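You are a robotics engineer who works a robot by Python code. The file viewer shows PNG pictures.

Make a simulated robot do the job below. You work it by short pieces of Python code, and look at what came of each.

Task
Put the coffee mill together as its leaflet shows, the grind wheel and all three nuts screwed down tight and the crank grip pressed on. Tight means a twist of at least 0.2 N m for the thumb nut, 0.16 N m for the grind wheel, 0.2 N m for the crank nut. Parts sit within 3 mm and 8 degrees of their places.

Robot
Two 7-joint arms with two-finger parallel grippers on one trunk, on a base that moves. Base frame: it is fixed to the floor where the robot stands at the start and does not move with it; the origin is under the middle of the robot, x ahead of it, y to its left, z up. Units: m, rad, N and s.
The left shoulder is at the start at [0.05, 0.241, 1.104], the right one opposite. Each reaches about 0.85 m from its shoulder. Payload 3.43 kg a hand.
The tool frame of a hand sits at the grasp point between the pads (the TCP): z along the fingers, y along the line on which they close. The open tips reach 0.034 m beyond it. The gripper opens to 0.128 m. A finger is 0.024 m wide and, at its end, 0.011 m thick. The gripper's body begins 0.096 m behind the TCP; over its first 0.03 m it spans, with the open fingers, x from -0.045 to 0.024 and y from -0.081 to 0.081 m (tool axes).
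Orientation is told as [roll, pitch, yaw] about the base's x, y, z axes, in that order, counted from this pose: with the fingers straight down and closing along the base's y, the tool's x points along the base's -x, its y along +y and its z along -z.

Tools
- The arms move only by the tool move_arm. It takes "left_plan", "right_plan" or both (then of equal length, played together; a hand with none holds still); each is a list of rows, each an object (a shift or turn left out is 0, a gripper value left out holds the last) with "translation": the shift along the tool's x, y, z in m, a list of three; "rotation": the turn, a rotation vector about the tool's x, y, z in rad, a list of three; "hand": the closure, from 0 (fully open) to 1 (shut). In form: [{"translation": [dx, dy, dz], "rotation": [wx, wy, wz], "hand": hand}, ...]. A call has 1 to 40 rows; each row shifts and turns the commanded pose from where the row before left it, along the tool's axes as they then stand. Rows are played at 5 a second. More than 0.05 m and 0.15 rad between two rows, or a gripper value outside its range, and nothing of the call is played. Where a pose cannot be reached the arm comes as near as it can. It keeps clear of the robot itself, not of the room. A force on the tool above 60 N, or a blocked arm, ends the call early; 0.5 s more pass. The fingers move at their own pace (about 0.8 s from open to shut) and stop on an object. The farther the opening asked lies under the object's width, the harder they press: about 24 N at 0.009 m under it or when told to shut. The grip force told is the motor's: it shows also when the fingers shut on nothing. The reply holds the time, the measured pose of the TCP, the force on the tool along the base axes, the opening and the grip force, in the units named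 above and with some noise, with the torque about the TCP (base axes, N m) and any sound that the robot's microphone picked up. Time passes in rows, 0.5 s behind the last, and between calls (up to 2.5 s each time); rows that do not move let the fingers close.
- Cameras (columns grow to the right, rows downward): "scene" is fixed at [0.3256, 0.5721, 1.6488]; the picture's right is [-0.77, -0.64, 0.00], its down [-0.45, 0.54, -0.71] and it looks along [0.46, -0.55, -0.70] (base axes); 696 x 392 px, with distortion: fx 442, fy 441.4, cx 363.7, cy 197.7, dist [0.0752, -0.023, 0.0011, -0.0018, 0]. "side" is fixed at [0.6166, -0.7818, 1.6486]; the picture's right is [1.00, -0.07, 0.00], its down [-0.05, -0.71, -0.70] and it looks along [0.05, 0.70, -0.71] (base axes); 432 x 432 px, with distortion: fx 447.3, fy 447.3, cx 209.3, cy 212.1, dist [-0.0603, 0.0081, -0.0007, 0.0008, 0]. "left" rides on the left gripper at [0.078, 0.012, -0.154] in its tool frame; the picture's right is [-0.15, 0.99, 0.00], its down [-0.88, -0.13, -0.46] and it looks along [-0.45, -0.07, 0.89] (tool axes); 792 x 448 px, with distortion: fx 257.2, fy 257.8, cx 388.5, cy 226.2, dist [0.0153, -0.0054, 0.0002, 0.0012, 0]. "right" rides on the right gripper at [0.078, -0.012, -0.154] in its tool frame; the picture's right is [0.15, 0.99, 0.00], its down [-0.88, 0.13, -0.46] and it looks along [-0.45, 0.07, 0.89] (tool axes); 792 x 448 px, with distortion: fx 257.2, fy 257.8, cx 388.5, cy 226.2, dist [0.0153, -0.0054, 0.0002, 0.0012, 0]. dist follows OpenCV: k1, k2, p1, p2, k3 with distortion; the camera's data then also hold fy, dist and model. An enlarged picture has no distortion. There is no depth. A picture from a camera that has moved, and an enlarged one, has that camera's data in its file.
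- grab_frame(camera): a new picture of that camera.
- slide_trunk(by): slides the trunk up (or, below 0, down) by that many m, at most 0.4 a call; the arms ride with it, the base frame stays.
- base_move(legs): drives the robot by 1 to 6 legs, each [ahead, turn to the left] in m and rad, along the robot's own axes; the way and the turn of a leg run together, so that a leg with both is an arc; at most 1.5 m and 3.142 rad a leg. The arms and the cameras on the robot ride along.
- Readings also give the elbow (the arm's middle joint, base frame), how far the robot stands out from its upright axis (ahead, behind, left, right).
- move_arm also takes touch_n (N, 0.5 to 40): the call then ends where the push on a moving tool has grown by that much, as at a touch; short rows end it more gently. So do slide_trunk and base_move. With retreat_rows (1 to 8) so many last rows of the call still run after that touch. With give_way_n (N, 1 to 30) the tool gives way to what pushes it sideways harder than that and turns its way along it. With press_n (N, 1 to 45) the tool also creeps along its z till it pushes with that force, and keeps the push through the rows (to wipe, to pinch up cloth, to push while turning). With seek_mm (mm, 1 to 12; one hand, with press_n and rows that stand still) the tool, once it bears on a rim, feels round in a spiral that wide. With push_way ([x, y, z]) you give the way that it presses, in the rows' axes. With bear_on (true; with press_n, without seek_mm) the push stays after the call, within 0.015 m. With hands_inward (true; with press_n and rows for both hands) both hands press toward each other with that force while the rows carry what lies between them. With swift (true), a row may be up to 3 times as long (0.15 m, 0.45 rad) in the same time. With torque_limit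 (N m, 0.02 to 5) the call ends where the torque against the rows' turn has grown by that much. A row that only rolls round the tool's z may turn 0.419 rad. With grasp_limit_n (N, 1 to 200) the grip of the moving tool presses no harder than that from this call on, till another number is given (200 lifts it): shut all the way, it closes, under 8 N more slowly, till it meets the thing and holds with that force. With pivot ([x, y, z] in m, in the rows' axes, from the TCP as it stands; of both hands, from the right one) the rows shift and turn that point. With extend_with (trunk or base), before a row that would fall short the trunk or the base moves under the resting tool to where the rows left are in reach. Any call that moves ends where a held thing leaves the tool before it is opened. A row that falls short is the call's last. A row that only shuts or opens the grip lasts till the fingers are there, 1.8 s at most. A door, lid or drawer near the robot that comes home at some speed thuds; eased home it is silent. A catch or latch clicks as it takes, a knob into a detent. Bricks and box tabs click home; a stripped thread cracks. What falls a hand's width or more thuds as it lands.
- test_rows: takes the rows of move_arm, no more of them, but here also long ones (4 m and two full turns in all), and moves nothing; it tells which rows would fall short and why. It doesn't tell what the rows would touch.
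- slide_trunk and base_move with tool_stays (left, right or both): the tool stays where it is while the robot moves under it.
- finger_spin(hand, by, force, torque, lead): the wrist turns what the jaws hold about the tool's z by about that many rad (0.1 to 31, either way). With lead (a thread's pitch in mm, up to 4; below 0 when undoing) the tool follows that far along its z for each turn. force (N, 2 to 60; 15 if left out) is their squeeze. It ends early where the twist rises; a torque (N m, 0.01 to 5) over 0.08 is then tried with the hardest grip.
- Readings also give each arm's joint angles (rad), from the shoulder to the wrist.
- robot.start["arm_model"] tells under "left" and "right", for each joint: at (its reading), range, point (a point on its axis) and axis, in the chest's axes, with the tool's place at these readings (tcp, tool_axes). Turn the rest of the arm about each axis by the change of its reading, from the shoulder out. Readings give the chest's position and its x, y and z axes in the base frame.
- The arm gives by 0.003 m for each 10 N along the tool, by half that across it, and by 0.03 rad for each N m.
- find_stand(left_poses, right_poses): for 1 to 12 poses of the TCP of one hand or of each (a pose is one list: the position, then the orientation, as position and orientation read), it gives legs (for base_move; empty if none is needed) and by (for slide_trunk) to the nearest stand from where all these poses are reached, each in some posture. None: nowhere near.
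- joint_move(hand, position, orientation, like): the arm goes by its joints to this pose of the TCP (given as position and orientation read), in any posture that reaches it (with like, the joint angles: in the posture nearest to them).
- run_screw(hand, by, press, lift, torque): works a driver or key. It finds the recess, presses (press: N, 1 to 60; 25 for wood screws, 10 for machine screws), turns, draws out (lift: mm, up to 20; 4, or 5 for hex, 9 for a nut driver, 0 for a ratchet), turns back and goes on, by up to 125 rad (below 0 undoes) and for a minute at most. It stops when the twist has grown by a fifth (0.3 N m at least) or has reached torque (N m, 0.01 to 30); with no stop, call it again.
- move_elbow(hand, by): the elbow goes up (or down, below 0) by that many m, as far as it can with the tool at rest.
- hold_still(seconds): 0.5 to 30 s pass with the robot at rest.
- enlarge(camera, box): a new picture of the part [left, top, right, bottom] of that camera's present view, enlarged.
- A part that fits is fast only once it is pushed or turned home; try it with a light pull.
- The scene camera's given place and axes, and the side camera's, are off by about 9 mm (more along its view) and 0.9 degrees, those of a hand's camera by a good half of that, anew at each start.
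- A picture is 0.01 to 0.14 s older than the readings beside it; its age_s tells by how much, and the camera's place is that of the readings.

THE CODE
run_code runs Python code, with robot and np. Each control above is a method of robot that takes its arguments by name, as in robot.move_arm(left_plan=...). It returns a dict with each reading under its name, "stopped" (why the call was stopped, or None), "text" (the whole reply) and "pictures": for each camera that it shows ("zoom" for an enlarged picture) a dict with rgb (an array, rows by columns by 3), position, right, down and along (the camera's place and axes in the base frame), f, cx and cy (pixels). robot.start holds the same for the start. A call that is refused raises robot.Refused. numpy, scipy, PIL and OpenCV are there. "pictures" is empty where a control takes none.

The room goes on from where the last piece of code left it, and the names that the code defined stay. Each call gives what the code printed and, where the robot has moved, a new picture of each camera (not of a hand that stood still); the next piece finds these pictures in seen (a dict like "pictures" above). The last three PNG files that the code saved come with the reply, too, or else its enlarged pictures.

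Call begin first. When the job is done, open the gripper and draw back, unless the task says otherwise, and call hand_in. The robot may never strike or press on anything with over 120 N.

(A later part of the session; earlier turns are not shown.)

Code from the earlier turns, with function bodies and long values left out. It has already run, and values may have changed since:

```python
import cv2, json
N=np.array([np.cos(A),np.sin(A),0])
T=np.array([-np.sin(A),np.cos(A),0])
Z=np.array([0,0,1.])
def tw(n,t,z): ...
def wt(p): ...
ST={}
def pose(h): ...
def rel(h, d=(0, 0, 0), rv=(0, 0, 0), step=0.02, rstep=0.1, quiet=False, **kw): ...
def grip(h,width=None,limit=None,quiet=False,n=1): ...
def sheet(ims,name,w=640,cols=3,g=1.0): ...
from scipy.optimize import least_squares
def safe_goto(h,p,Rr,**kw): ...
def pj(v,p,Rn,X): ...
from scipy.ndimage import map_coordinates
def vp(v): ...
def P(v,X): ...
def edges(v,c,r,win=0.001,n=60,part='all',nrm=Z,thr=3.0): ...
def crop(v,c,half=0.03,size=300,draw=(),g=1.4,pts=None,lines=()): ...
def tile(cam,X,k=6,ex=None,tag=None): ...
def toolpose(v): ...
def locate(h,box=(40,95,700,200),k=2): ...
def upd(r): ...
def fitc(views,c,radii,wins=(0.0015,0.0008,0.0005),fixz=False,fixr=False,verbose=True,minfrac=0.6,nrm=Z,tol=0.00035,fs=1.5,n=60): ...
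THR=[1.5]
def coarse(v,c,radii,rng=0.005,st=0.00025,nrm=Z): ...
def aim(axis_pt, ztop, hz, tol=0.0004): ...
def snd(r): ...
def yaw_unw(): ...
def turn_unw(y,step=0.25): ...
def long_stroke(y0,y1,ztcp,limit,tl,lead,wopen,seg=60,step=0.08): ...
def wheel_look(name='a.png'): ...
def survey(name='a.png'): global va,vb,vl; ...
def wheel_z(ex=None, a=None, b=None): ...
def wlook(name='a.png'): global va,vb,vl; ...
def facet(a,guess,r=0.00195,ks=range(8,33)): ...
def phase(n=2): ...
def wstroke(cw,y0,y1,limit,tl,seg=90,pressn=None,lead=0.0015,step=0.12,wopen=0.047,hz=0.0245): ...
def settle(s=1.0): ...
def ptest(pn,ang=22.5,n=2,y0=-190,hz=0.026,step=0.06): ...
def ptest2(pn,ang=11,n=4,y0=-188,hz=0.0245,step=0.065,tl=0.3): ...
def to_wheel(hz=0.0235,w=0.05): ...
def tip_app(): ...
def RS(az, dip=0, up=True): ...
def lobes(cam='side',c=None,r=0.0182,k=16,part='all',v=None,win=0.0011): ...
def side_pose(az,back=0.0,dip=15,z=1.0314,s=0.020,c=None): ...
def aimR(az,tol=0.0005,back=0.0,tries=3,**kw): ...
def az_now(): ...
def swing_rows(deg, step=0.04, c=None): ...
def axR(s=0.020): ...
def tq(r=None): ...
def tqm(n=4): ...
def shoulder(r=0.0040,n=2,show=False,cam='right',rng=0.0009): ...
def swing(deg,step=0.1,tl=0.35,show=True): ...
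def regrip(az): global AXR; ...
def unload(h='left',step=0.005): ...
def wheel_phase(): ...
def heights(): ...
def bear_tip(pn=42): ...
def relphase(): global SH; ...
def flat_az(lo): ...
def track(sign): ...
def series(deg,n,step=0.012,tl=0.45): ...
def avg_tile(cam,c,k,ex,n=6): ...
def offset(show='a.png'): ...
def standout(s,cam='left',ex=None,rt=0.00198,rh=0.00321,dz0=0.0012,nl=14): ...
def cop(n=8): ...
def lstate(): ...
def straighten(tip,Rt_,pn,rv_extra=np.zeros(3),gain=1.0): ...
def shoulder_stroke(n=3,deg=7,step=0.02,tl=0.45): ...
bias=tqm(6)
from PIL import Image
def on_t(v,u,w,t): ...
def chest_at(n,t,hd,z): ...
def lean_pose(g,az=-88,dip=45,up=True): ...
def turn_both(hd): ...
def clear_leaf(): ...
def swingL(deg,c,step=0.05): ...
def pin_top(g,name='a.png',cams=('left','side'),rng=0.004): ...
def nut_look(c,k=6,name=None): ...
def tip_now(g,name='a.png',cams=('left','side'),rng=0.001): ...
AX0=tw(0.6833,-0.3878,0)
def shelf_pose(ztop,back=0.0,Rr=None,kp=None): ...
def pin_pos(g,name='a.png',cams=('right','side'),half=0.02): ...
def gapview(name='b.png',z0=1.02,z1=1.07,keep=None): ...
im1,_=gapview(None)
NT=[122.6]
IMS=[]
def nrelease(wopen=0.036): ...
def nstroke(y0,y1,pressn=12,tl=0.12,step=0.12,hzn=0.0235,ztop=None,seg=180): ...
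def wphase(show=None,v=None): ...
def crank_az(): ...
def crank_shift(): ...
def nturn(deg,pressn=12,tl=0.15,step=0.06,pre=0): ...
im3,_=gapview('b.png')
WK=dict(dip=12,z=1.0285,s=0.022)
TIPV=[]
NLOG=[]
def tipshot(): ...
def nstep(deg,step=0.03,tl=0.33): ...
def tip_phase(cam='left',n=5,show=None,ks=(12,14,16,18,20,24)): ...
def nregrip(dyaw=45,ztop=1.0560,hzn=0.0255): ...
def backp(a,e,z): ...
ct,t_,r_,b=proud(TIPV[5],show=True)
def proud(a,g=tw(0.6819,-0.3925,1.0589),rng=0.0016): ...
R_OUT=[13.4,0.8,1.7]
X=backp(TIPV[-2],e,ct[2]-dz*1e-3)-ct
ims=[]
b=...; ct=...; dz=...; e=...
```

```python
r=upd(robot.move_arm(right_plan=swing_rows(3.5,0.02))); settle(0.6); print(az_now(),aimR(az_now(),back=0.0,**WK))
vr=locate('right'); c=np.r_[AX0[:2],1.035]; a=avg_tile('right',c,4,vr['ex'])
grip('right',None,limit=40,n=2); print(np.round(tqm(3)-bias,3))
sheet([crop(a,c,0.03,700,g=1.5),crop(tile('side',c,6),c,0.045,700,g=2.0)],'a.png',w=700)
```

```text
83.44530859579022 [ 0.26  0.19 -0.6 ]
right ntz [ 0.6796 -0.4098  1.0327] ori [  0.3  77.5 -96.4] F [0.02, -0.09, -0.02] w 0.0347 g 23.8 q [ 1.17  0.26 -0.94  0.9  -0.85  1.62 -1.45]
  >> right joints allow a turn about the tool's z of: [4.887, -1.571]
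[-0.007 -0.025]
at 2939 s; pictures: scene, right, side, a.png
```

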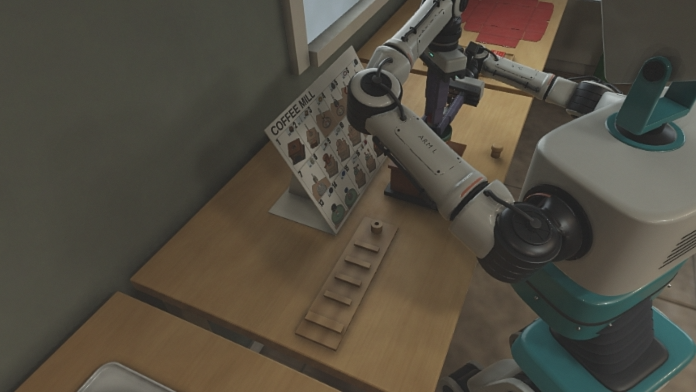

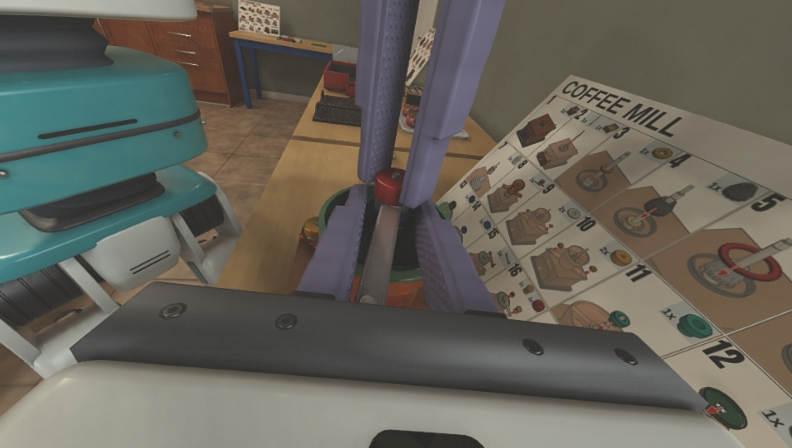

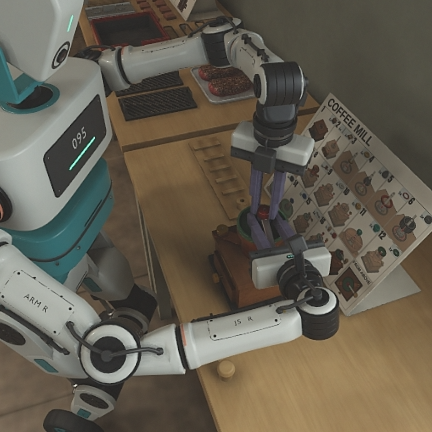

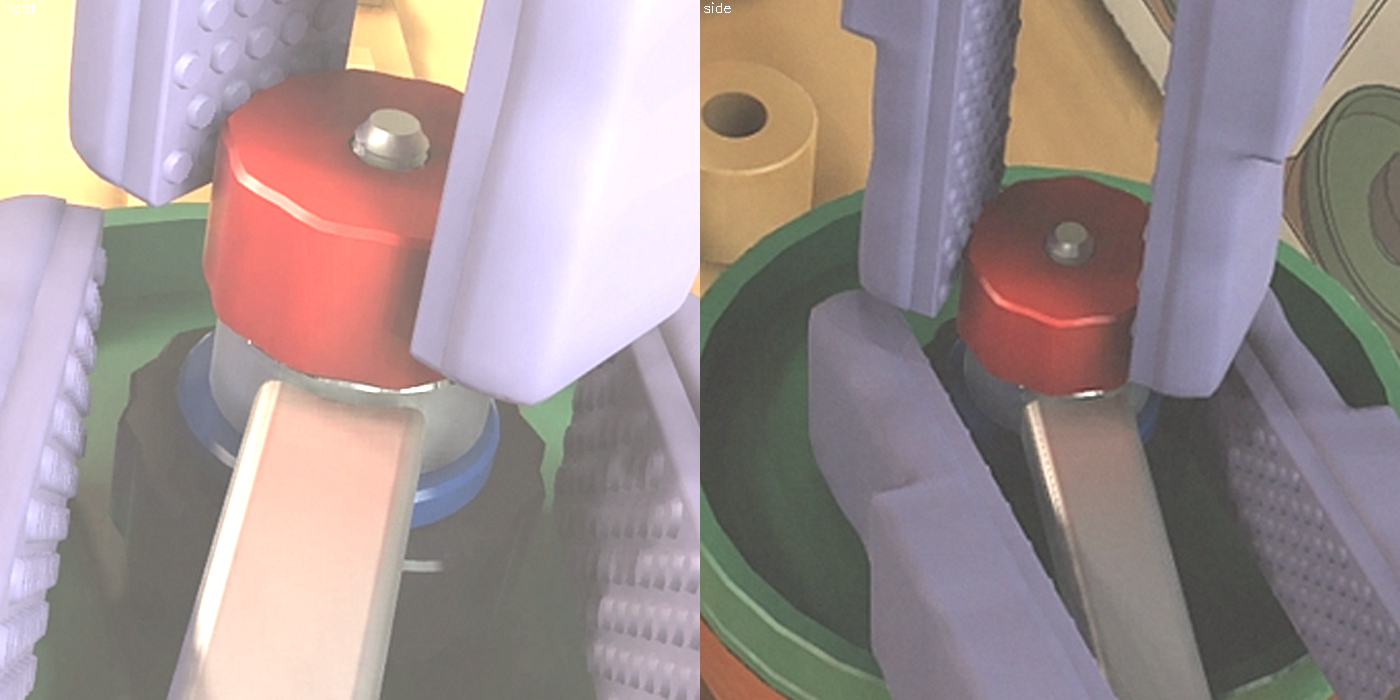

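```python
NT[0]+=14; p,Rc=pose('right'); AXR=p+Rc[:,2]*WK['s']; vr=locate('right')
nregrip(45,ztop=1.0559,hzn=0.0250); vr=locate('right')
def pshot():
    a=TIPV[-1]; p_,Rn=vp(a)
    try:
        ct,dz,ph,inl,n_,e,b=proud(a,g=PG[0],rng=PG[1]); PG[0]=ct; PG[1]=0.0012; print('      proud %.3f lobe+hand %.1f inl %.2f'%(dz,(ph+NT[0])%36,inl),wt(ct)); return dz
    except Exception as ex: print('      ',ex)
tipshot(); PG=[tw(0.683,-0.392,1.0589),0.002]; pshot()
for k in range(5):
    r,t=nstep(9,step=0.025,tl=0.45); pshot()
    if r['stopped'] or snd(r) or t.mean()>0.36: break
sheet([crop(u,PG[0],0.012,400,g=1.0,draw=[(PG[0],0.00195)]) for u in TIPV[-6::2]],'a.png',w=400)
```

```text
[ 0.683  -0.3904  1.0589] r [1.95] good 1 / 1 [0.8]
regrip yaw -89 w 0.0244 [-0.04, -0.13, -0.1] [-0.24, -0.24, 0.42]
      proud 2.306 lobe+hand 19.4 inl 0.60 [ 0.6825 -0.3916  1.0589]
total 1191 yaw -98 R 0.29 0.20 L 0.27 0.19 FL [1.32, 0.08, 0.12] w 0.0244 0.0348 []
      proud 2.102 lobe+hand 18.4 inl 0.38 [ 0.6828 -0.3932  1.0589]
total 1199 yaw -107 R 0.27 0.19 L 0.28 0.20 FL [0.85, -0.15, -0.41] w 0.0244 0.0348 []
numpy/_core/fromnumeric.py:3860: RuntimeWarning: Mean of empty slice.
  return _methods._mean(a, axis=axis, dtype=dtype,
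numpy/_core/_methods.py:144: RuntimeWarning: invalid value encountered in scalar divide
  ret = ret.dtype.type(ret / rcount)
      proud 2.400 lobe+hand 11.2 inl nan [ 0.6819 -0.3934  1.0589]
total 1208 yaw -116 R 0.32 0.20 L 0.29 0.20 FL [0.76, 0.05, -0.22] w 0.0244 0.0348 []
      proud 2.794 lobe+hand 9.9 inl 0.47 [ 0.6817 -0.3932  1.0589]
total 1217 yaw -125 R 0.34 0.22 L 0.34 0.22 FL [0.88, -0.17, -0.46] w 0.0244 0.0348 []
      proud 1.767 lobe+hand 29.7 inl 0.67 [ 0.6812 -0.3929  1.0589]
total 1225 yaw -134 R 0.34 0.24 L 0.36 0.23 FL [0.88, -0.59, 0.21] w 0.0245 0.0348 []
      proud 2.269 lobe+hand 7.4 inl 0.36 [ 0.6812 -0.3924  1.0589]
at 2957 s; pictures: scene, side, a.png
```

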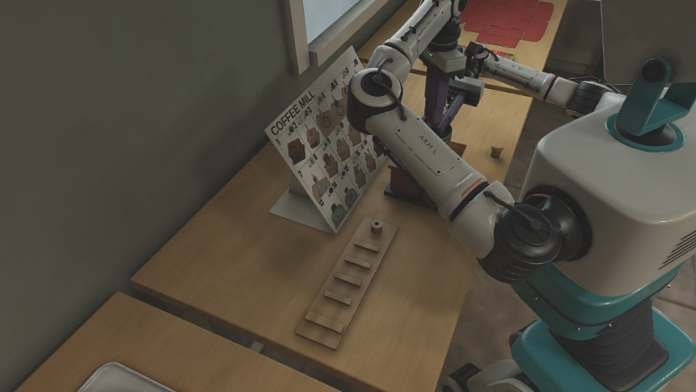

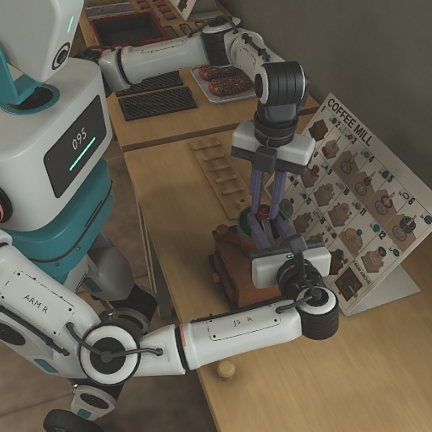

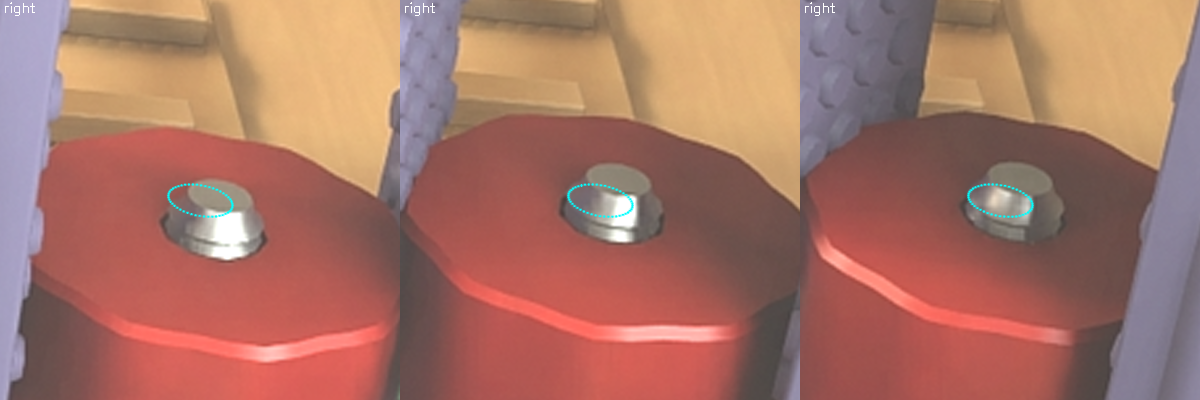

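```python
def find_tip(a,g=tw(0.683,-0.391,1.0589),rng=0.006):
    im=cv2.GaussianBlur(a['rgb'].astype(np.float32),(0,0),1.0); pv=vp(a); gs=np.arange(-rng,rng+1e-9,0.00015); D=(gs[:,None,None]*N+gs[None,:,None]*T).reshape(-1,3)
    hv=(g-pv[0])*[1,1,0]; hv/=np.linalg.norm(hv); a0=np.arctan2(hv@T,hv@N)
    def samp(pts):
        X=(pts[None]+D[:,None]).reshape(-1,3); q=pj(a,*pv,X)
        return np.stack([map_coordinates(im[...,k],[q[:,1],q[:,0]],order=1) for k in range(3)],-1).reshape(len(D),len(pts),3)
    ring=lambda r,th: g+r*(np.cos(th)[:,None]*N+np.sin(th)[:,None]*T)
    vi=samp(np.vstack([ring(0.0015,np.linspace(0,2*np.pi,16,endpoint=False)),ring(0.0007,np.linspace(0,2*np.pi,6,endpoint=False))])); vo=samp(ring(0.0025,a0+np.radians(np.linspace(-50,50,9))))
    sc=-vi.std(1).sum(1)-np.abs(vi[...,0]-vi[...,1]).mean(1)+np.clip((vo[...,0]-vo[...,1]),0,25).mean(1)
    return g+D[sc.argmax()]
def pfit(a): return proud(a,g=find_tip(a),rng=0.0003)
def pshot(a=None,tot=None):
    a=TIPV[-1] if a is None else a; tot=NT[0] if tot is None else tot
    ct,dz,ph,inl,n_,e,b=pfit(a); print('      %.0f proud %.3f lobe+hand %.1f inl %.2f'%(tot,dz,(ph+tot)%36,inl),n_,wt(ct)); return ct
ims=[]
for a,tot in zip(TIPV[-9:],[1151,1160,1168,1182]+[l[0] for l in NLOG[-5:]]):
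    ct=pshot(a,tot); ims.append(crop(a,ct,0.012,400,g=1.0,draw=[(ct,0.00195)]))
sheet(ims[3:],'a.png',w=400); r=settle(0.5)
```

```text
1151 proud 2.391 lobe+hand 5.1 inl 0.64 102 [ 0.6816 -0.3936  1.0589]
      1160 proud 2.423 lobe+hand 6.3 inl 0.74 104 [ 0.6816 -0.3932  1.0589]
      1168 proud 2.421 lobe+hand 5.3 inl 0.60 105 [ 0.6819 -0.3937  1.0589]
      1182 proud 2.306 lobe+hand 19.2 inl 0.59 95 [ 0.6825 -0.3916  1.0589]
      1191 proud 2.287 lobe+hand 20.1 inl 0.52 94 [ 0.6827 -0.3895  1.0589]
      1199 proud 2.321 lobe+hand 19.6 inl 0.71 97 [ 0.6827 -0.3895  1.0589]
      1208 proud 2.342 lobe+hand 18.3 inl 0.68 105 [ 0.6827 -0.3895  1.0589]
      1217 proud 2.368 lobe+hand 18.6 inl 0.67 103 [ 0.6828 -0.3894  1.0589]
      1225 proud 2.374 lobe+hand 18.5 inl 0.67 91 [ 0.6828 -0.3893  1.0589]
at 2958 s; pictures: scene, side, a.png
```

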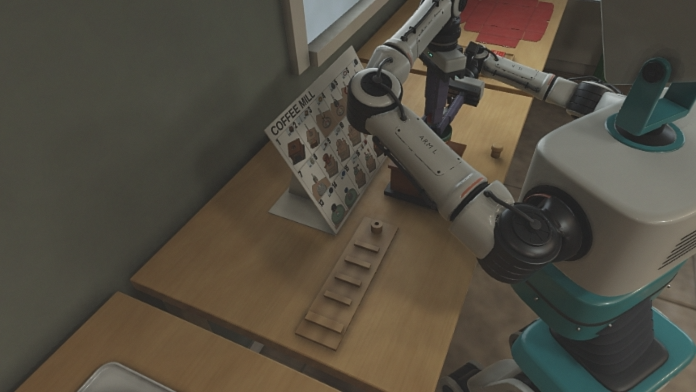

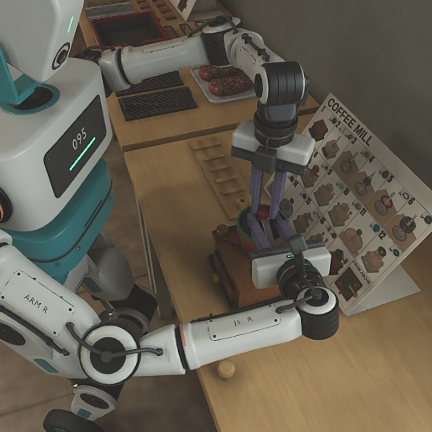

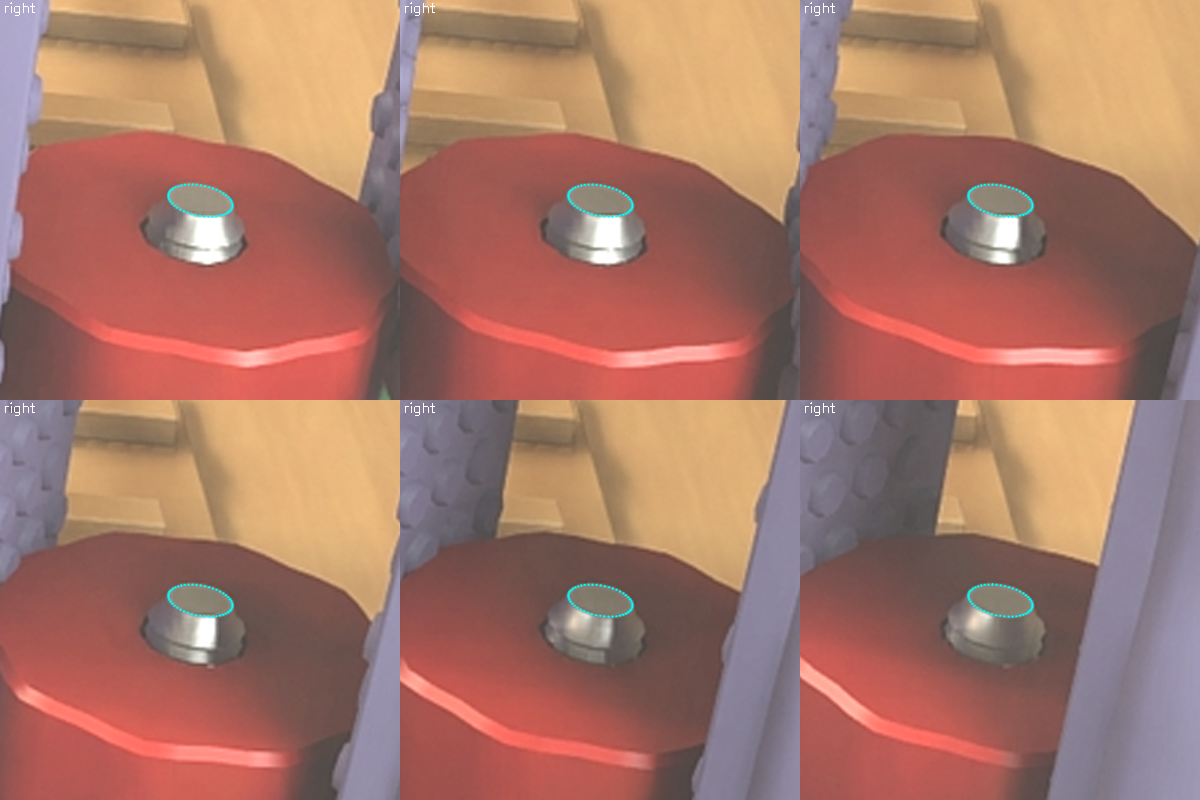

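```python
def proud2(a,verbose=False):
    ct,dz,ph,inl,n_,e,b=pfit(a); p_,Rn=vp(a); hv=(ct-p_)*[1,1,0]; hv/=np.linalg.norm(hv); a0=np.arctan2(hv@T,hv@N)
    rgb=a['rgb'].astype(np.float32); red=cv2.GaussianBlur((rgb[...,0]-rgb[...,1])/(rgb[...,0]+rgb[...,1]+10),(0,0),0.7); R_=cv2.GaussianBlur(rgb[...,1],(0,0),0.7)
    out=[]
    for th in a0+np.pi+np.radians(np.arange(-54,54.1,2)):
        s=abs(((th-np.radians(ph))*10/(2*np.pi)+0.5)%1-0.5)*2*np.pi/10; r=0.0033*np.cos(np.pi/10)/np.cos(np.pi/10-s)
        zs=np.arange(0.0017,0.0036,0.00002); X=ct+r*(np.cos(th)*N+np.sin(th)*T)-zs[:,None]*Z; q=pj(a,p_,Rn,X)
        v=map_coordinates(red,[q[:,1],q[:,0]],order=1); hi=v[-15:].mean(); lo=v[:20].min(); i=np.where(v<(hi+lo)/2)[0]
        if len(i) and i[-1]<len(v)-1 and hi-lo>0.1: j=i[-1]; out.append(zs[j]+0.00002*((hi+lo)/2-v[j])/(v[j+1]-v[j]))
    out=np.array(out)*1000
    return np.median(out),out.std(),dz
tots=[l[0] for l in NLOG[:17]]+[1182]+[l[0] for l in NLOG[17:]]; tws=[(l[1]+l[2])/2 for l in NLOG[:17]]+[0]+[(l[1]+l[2])/2 for l in NLOG[17:]]
PR=[]
for a,tot,tw_ in zip(TIPV[1:],tots,tws):
    try: m,s,dz=proud2(a); PR.append((tot,m)); print('%.0f twist %.2f hole %.3f (%.2f) outline %.3f'%(tot,tw_,m,s,dz))
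    except Exception as ex: print(tot,ex)
```

```text
1021 twist 0.07 hole 2.190 (0.08) outline 2.237
1031 twist 0.05 hole 2.166 (0.07) outline 2.286
1041 twist 0.03 hole 2.172 (0.07) outline 2.317
1051 twist 0.11 hole 2.262 (0.05) outline 2.259
1060 twist 0.09 hole 2.264 (0.04) outline 2.252
1070 twist 0.13 hole 2.302 (0.05) outline 2.290
1080 twist 0.12 hole 2.391 (0.04) outline 2.324
1089 twist 0.13 hole 2.326 (0.07) outline 2.296
1098 twist 0.15 hole 2.322 (0.06) outline 2.311
1107 twist 0.15 hole 2.321 (0.04) outline 2.346
1115 twist 0.18 hole 2.390 (0.04) outline 2.338
1125 twist 0.20 hole 2.449 (0.03) outline 2.341
1133 twist 0.22 hole 2.367 (0.06) outline 2.380
1142 twist 0.22 hole 2.371 (0.06) outline 2.399
1151 twist 0.22 hole 2.405 (0.03) outline 2.391
1160 twist 0.25 hole 2.423 (0.03) outline 2.423
1168 twist 0.24 hole 2.553 (0.04) outline 2.421
1182 twist 0.00 hole 2.485 (0.06) outline 2.306
1191 twist 0.28 hole 2.571 (0.05) outline 2.287
1199 twist 0.27 hole 2.579 (0.04) outline 2.321
1208 twist 0.31 hole 2.583 (0.03) outline 2.342
1217 twist 0.34 hole 2.609 (0.05) outline 2.368
1225 twist 0.35 hole 2.655 (0.04) outline 2.374
at 2958 s; pictures: none, as the robot has not moved
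```

```python
nregrip(45,ztop=1.0559,hzn=0.0250); grip('right',0.042,n=2,quiet=True); vr=locate('right')
c=np.r_[AX0[:2],1.03]; a0_=avg_tile('right',c,5,vr['ex'])
for k in range(2):
    r,t=nstep(9,step=0.025,tl=0.5); print('   FR',ST['right_mean force'],np.round(proud2(TIPV[-1]),3))
    if r['stopped'] or snd(r): break
a1_=avg_tile('right',c,5,vr['ex'])
sheet([crop(a0_,c,0.025,700,g=1.6),crop(a1_,c,0.025,700,g=1.6)],'a.png',w=700)
```

```text
[ 0.6833 -0.3904  1.0589] r [1.95] good 1 / 1 [0.9]
regrip yaw -89 w 0.0243 [0.27, -0.11, -0.03] [-0.51, -0.08, 0.19]
total 1234 yaw -98 R 0.32 0.24 L 0.29 0.23 FL [0.61, -0.32, -0.43] w 0.0243 0.0424 []
   FR [-2.39, 0.34, 1.0] [2.558 0.062 2.489]
total 1242 yaw -106 R 0.39 0.30 L 0.45 0.32 FL [1.77, -0.44, -0.08] w 0.0246 0.0423 []
   FR [-3.37, 0.69, 1.4] [2.583 0.045 2.503]
at 2971 s; pictures: scene, right, left, side, a.png
```

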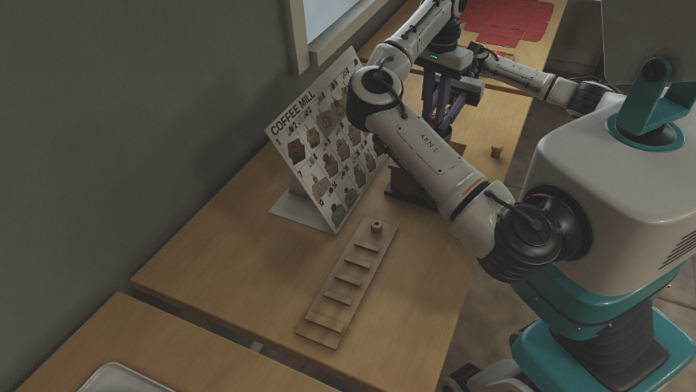

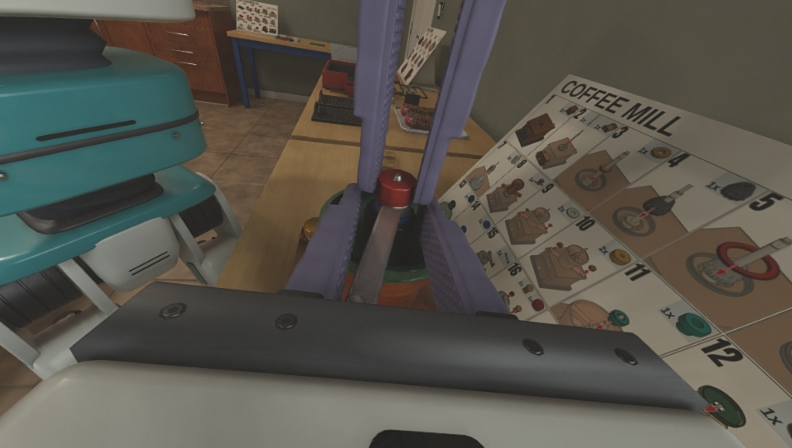

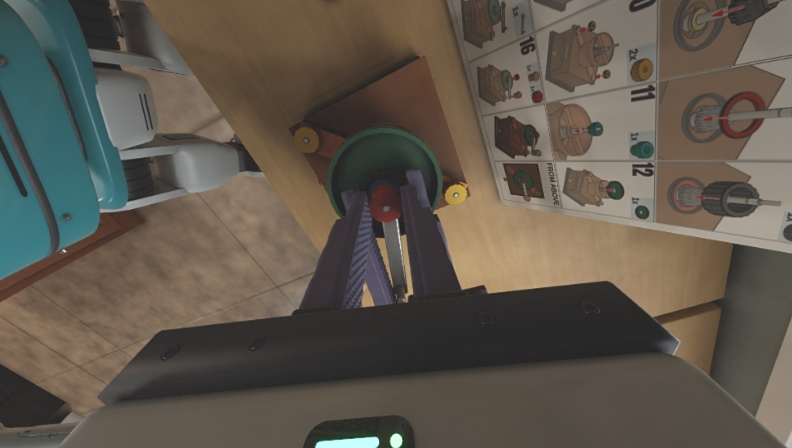

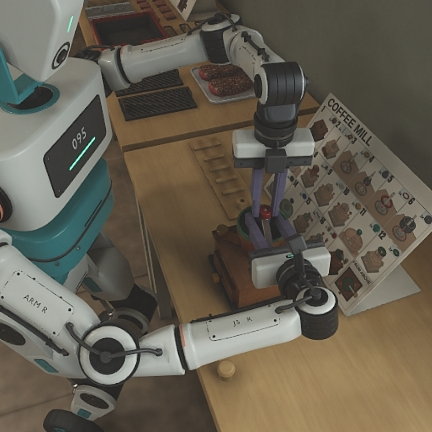

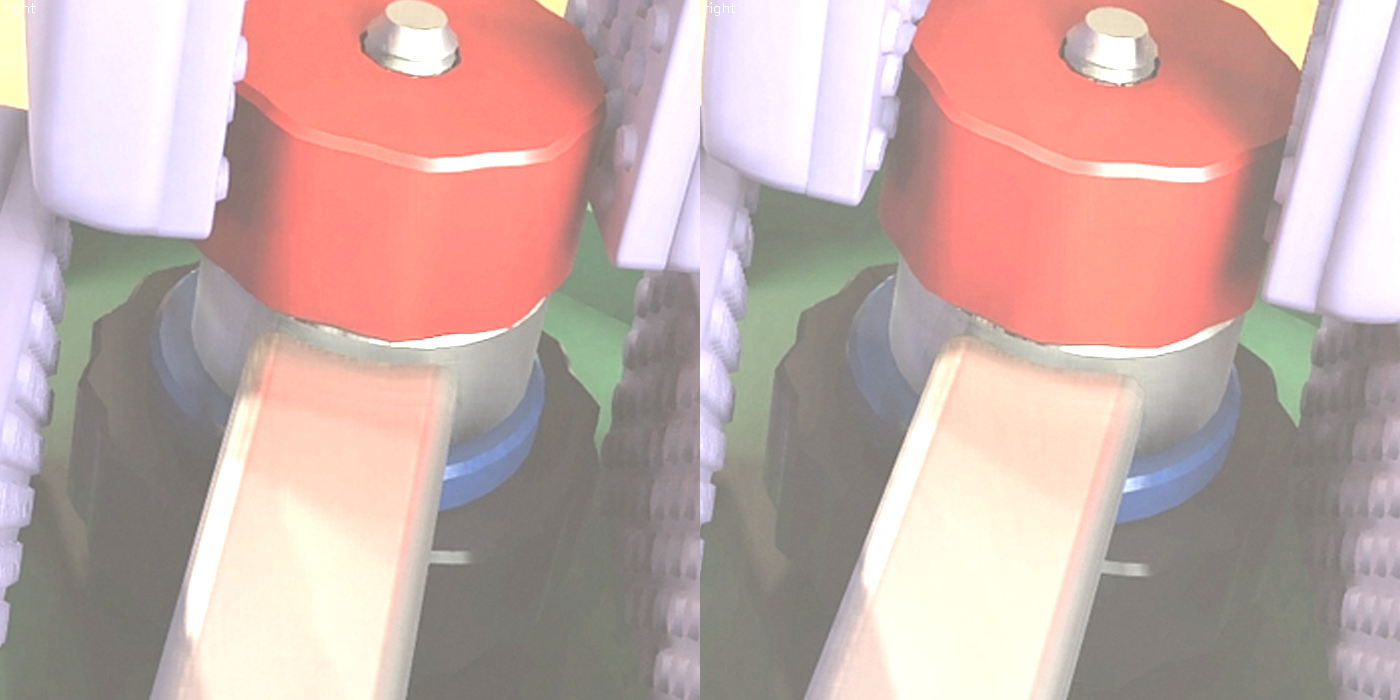

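```python
NT[0]-=4
r=upd(robot.move_arm(right_plan=swing_rows(4,0.02))); settle(0.6); print(az_now(),aimR(az_now(),back=0.0,**WK)); p,Rc=pose('right'); AXR=p+Rc[:,2]*WK['s']
grip('right',None,limit=40,n=2); print(np.round(tqm(3)-bias,3)); vr=locate('right')
def crank_rel():
    # the crank's bearing as seen by the left camera: centre line of the arm's bright top
    a=tile('right',np.r_[(AX0-T*0.05)[:2],1.04],2,vr['ex']); p_,Rn=vp(a); ct=PG[0]
    th=np.radians(np.arange(-125,-75,0.1)); pr=0
    for rr in np.arange(0.055,0.08,0.002):
        X=AX0*[1,1,0]+rr*(np.cos(th)[:,None]*N+np.sin(th)[:,None]*T)+Z*1.040; uv=pj(a,p_,Rn,X); pr=pr+np.stack([map_coordinates(a['rgb'][...,k].astype(float),[uv[:,1],uv[:,0]],order=1) for k in range(3)],-1)
    return a
tipshot(); print(np.round(proud2(TIPV[-1]),3)); c=np.r_[(AX0-T*0.02)[:2],1.04]; ims=[crop(tile('right',c,3,vr['ex']),c,0.045,450,g=2.0)]
for k in range(3):
    r,t=nstep(-5,step=0.02,tl=0.55); print('   FR',ST['right_mean force'],np.round(proud2(TIPV[-1]),3)); ims.append(crop(tile('right',c,3,vr['ex']),c,0.045,450,g=2.0))
    if r['stopped'] or snd(r): break
Image.fromarray(np.hstack(ims)).save('a.png')
```

```text
79.4888837425605 [-0.02  0.61 -0.25]
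right ntz [ 0.6792 -0.4097  1.0323] ori [   0.3   77.6 -100.5] F [0.04, 0.19, 0.18] w 0.0355 g 23.6 q [ 1.12  0.32 -0.92  1.04 -0.85  1.51 -1.39]
  >> right joints allow a turn about the tool's z of: [5.061, -1.745]
[-0.072 -0.045]
[2.555 0.05  2.462]
total 1233 yaw -102 R -0.08 -0.04 L -0.12 -0.05 FL [-0.02, 0.19, 0.17] w 0.0242 0.0346 []
   FR [-0.13, -0.27, 0.49] [2.506 0.061 2.398]
total 1229 yaw -97 R -0.23 -0.10 L -0.24 -0.12 FL [-0.04, -0.27, -0.16] w 0.0241 0.0345 []
   FR [-0.39, 0.51, -0.09] [2.516 0.045 2.41 ]
total 1225 yaw -92 R -0.33 -0.17 L -0.35 -0.12 FL [0.14, -0.09, 0.01] w 0.0242 0.0345 []
   FR [-0.16, 1.3, 0.11] [2.549 0.054 2.331]
at 2983 s; pictures: scene, right, left, side, a.png
```

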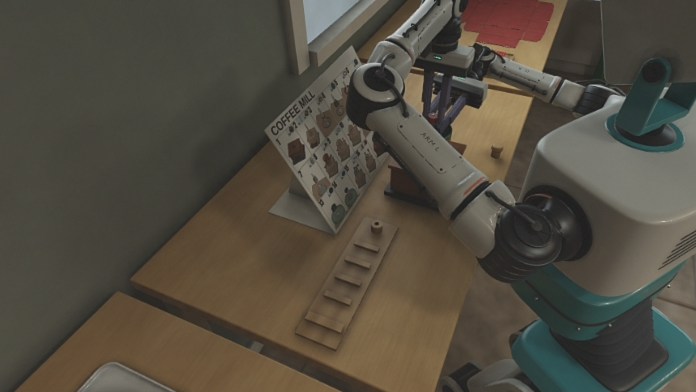

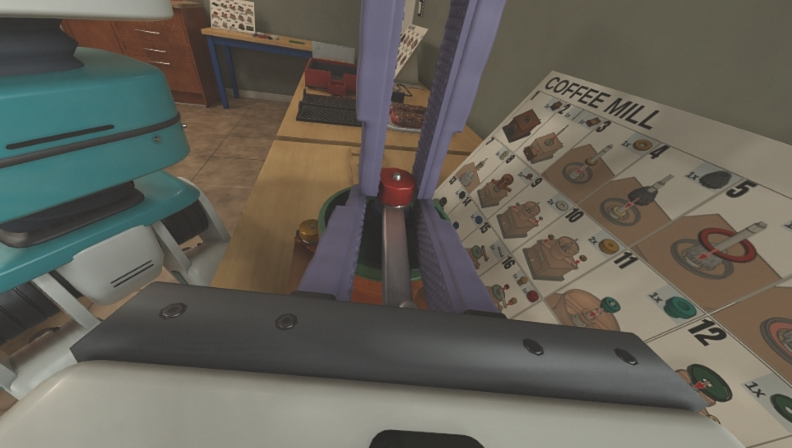

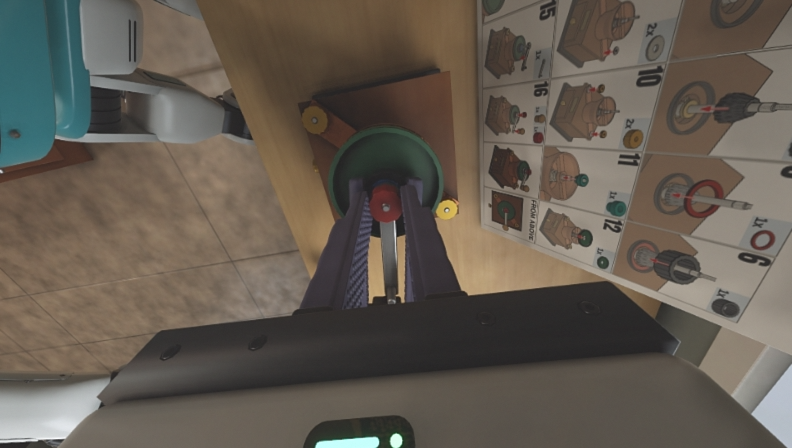

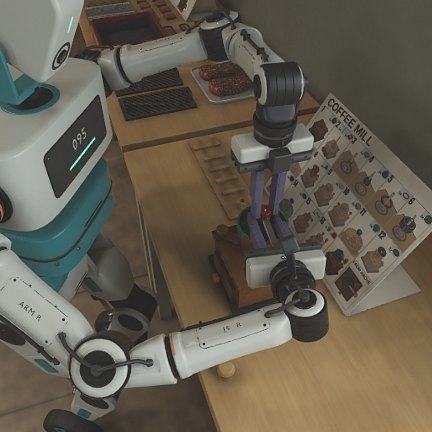

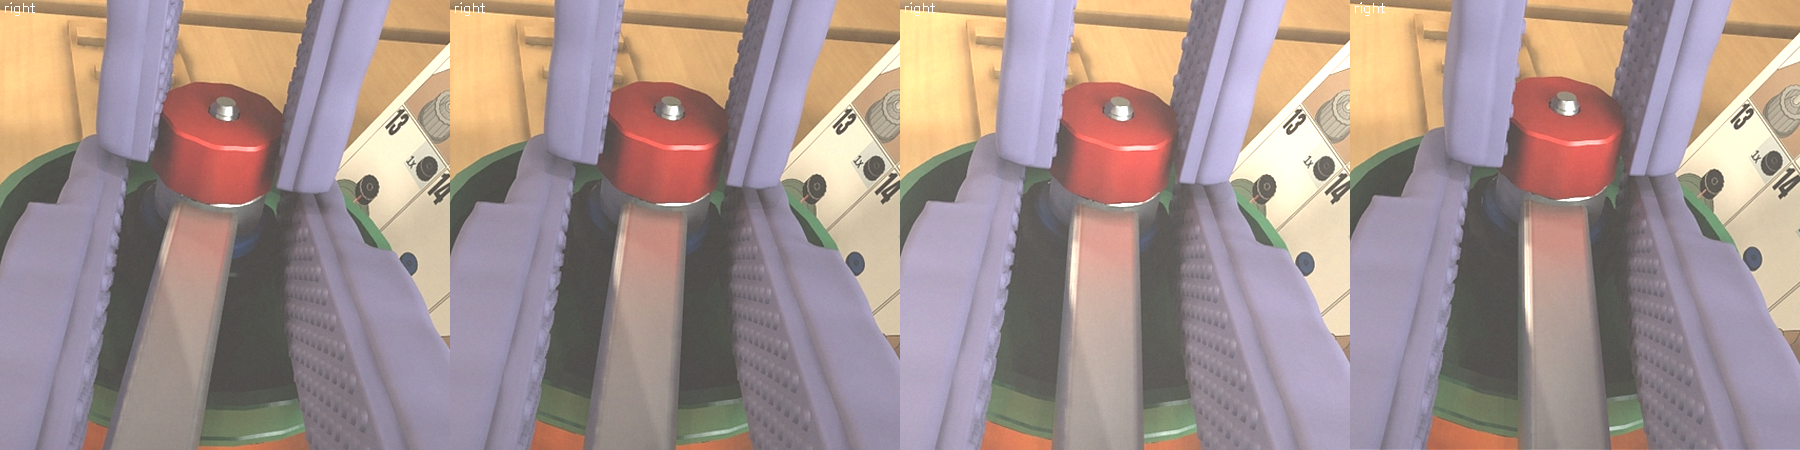

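```python
grip('right',0.05,n=2,quiet=True); settle(0.5)
r=safe_goto('right',*side_pose(80,0.135,**WK),step=0.012,touch_n=3)
r=safe_goto('right',*shelf_pose(1.0323,0.045),step=0.015,touch_n=3); settle(0.8)
print(yaw_unw(),ST['left_mean force'])
turn_unw(-119); settle(0.6)
im4,a4=gapview(None); Image.fromarray(np.hstack([im1,im4])).save('b.png')
```

```text
right ntz [ 0.6572 -0.539   1.0603] ori [  1.2  78.3 -98.8] F [0.2, -0.6, 0.2] w 0.0505 g 0.0 q [ 1.36  0.26 -0.91  0.39 -0.85  1.96 -1.63]
  >> right joints allow a turn about the tool's z of: [4.712, -1.396]
right ntz [ 0.6568 -0.5419  1.0206] ori [ 47.5  89.9 -67.6] F [0.1, -0.3, 0.6] w 0.0505 g 0.1 q [ 1.01  0.49 -0.8   0.88 -0.68  1.55 -1.55]
  >> right joints allow a turn about the tool's z of: [4.887, -1.571]
-92.01175298850416 [0.15, 0.28, 0.24]
at 2995 s; pictures: scene, right, left, side, b.png
```

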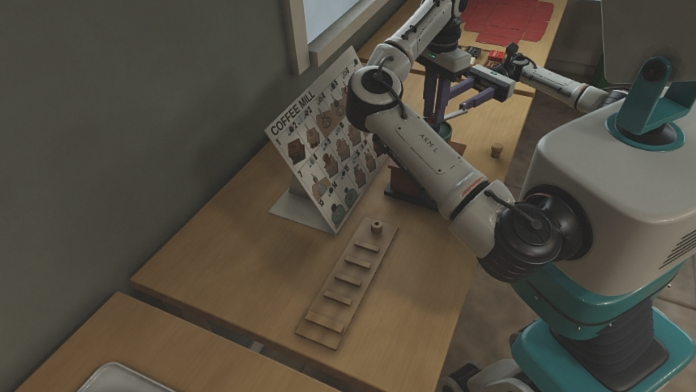

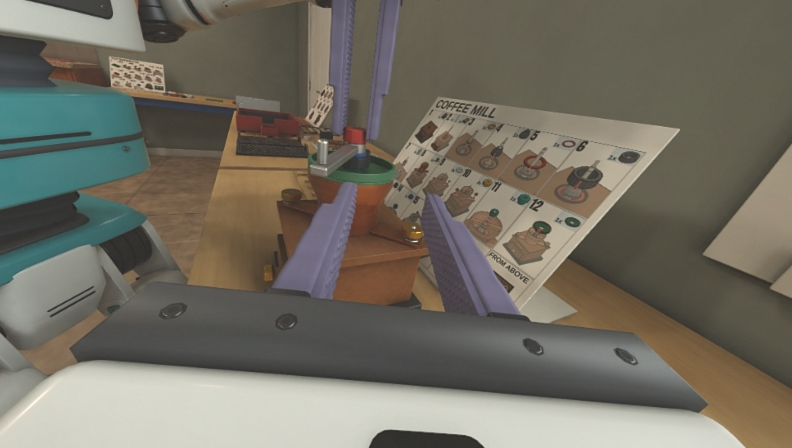

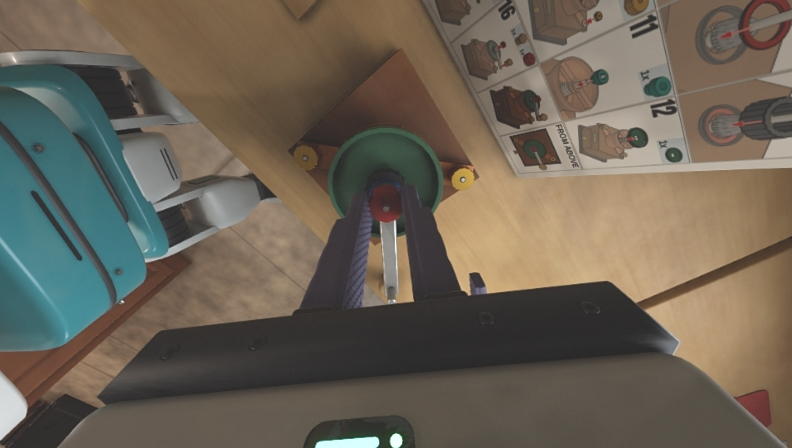

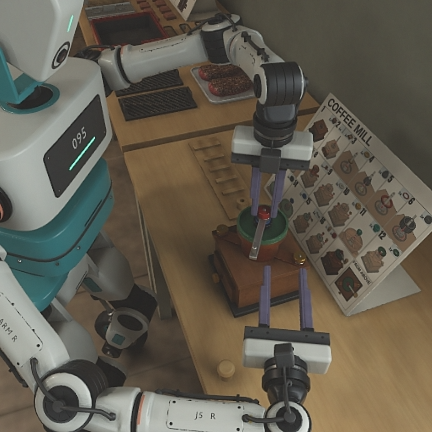

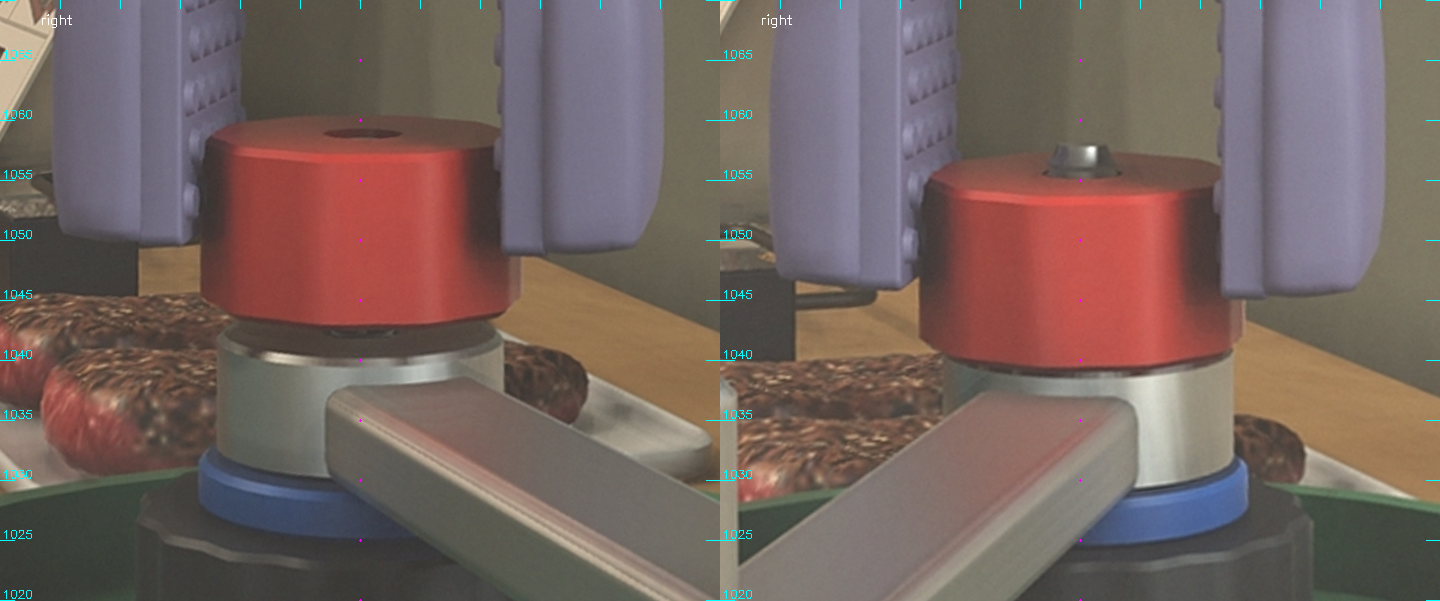

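```python
turn_unw(-85,step=0.08); settle(0.5); print(aim(AX0,1.0559,0.025))
r=safe_goto('right',*shelf_pose(1.0323,0.0),step=0.008,touch_n=2.5); settle(0.8)
im5,a5=gapview(None); print(wt(vp(a5)[0]))
def prof(im,x0,x1): return im[:,x0:x1].astype(float).mean(1)
Image.fromarray(np.hstack([cv2.resize(u[120:600,130:400],None,fx=1.8,fy=1.8,interpolation=cv2.INTER_CUBIC) for u in (IMS[-1],im3,im5)])).save('b.png')
```

```text
(array([0.0004, 0.0002, 0.0003]), 109)
right ntz [ 0.6721 -0.4984  1.0198] ori [ -12.4   89.9 -127.5] F [0.4, 0.2, 0.1] w 0.0505 g 0.1 q [ 0.97  0.46 -0.81  1.   -0.7   1.43 -1.51]
  >> right joints allow a turn about the tool's z of: [5.061, -1.571]
[ 0.5979 -0.6272  1.0925]
at 3005 s; pictures: scene, right, left, side, b.png
```

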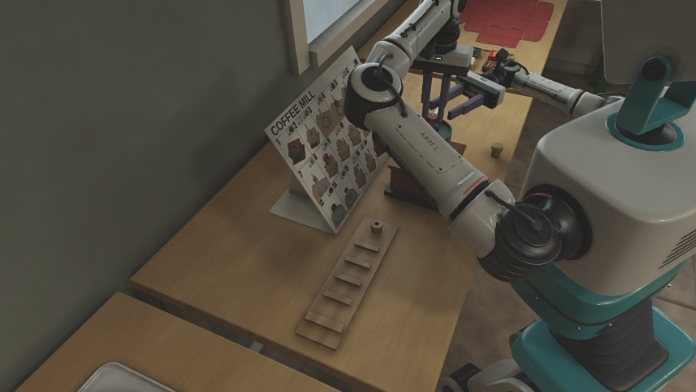

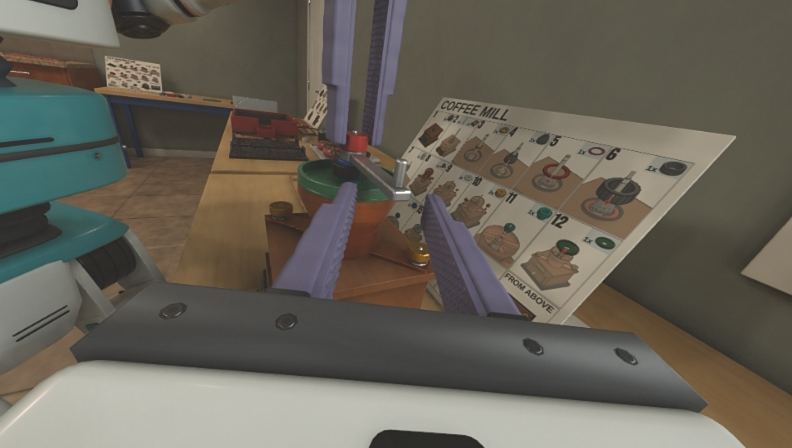

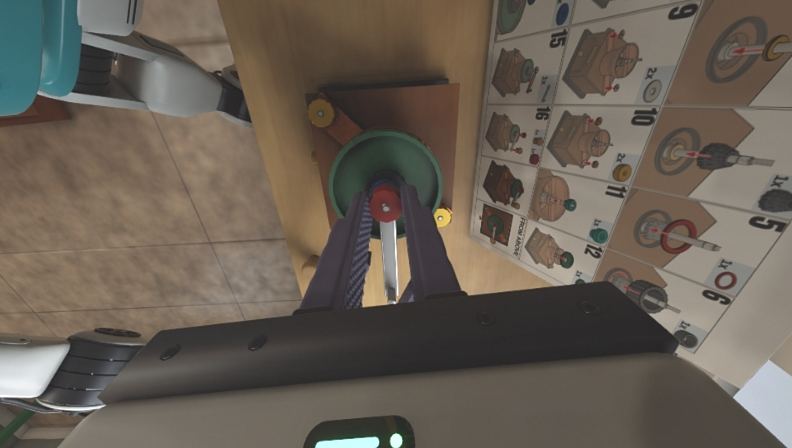

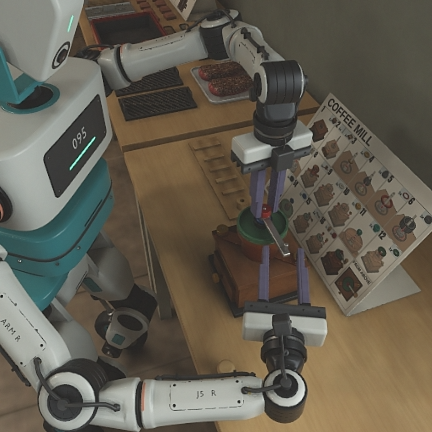

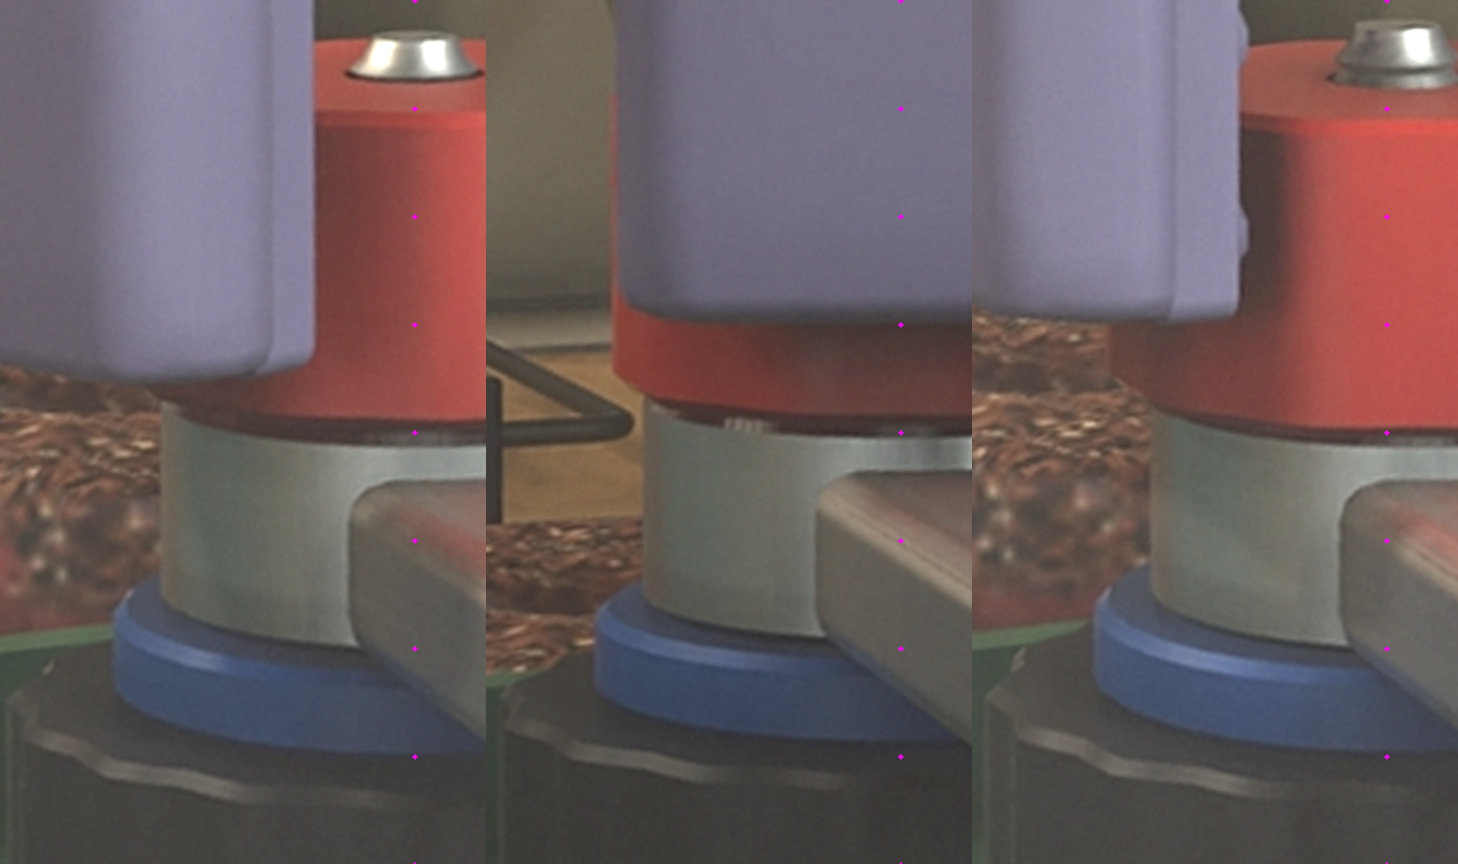

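```python
rel('right',(0,0,0.012),step=0.003,touch_n=2.5,quiet=True); settle(0.5)
vr=locate('right'); tpr,Rr_=toolpose(vr); AXR=AX0+(pose('right')[0]-tpr)*[1,1,0]
print('zero',np.round(tqm(4)-bias,3))
# bring the near finger up to the crank's side
r=upd(robot.move_arm(right_plan=swing_rows(-12,0.012),touch_n=1.5)); print(az_now(),snd(r),ST['right_contact_force'])
def wshot():
    c=np.r_[AX0[:2],1.031]; vr=locate('right'); return crop(avg_tile('right',c,6,vr['ex'],n=4),c,0.022,450,g=1.25),crop(avg_tile('side',c,6,None,n=4),c,0.03,450,g=1.25)
W0=wshot(); Image.fromarray(np.hstack(W0)).save('a.png')
```

```text
zero [-0.035  0.   ]
75.38317575828378 ["stopped in row 17 (right hand): the force on the tool changed by as much as was asked; the commanded pose now lies on the row's line, as far"] [0.6, -0.5, 0.5]
at 3013 s; pictures: scene, right, side, a.png
```

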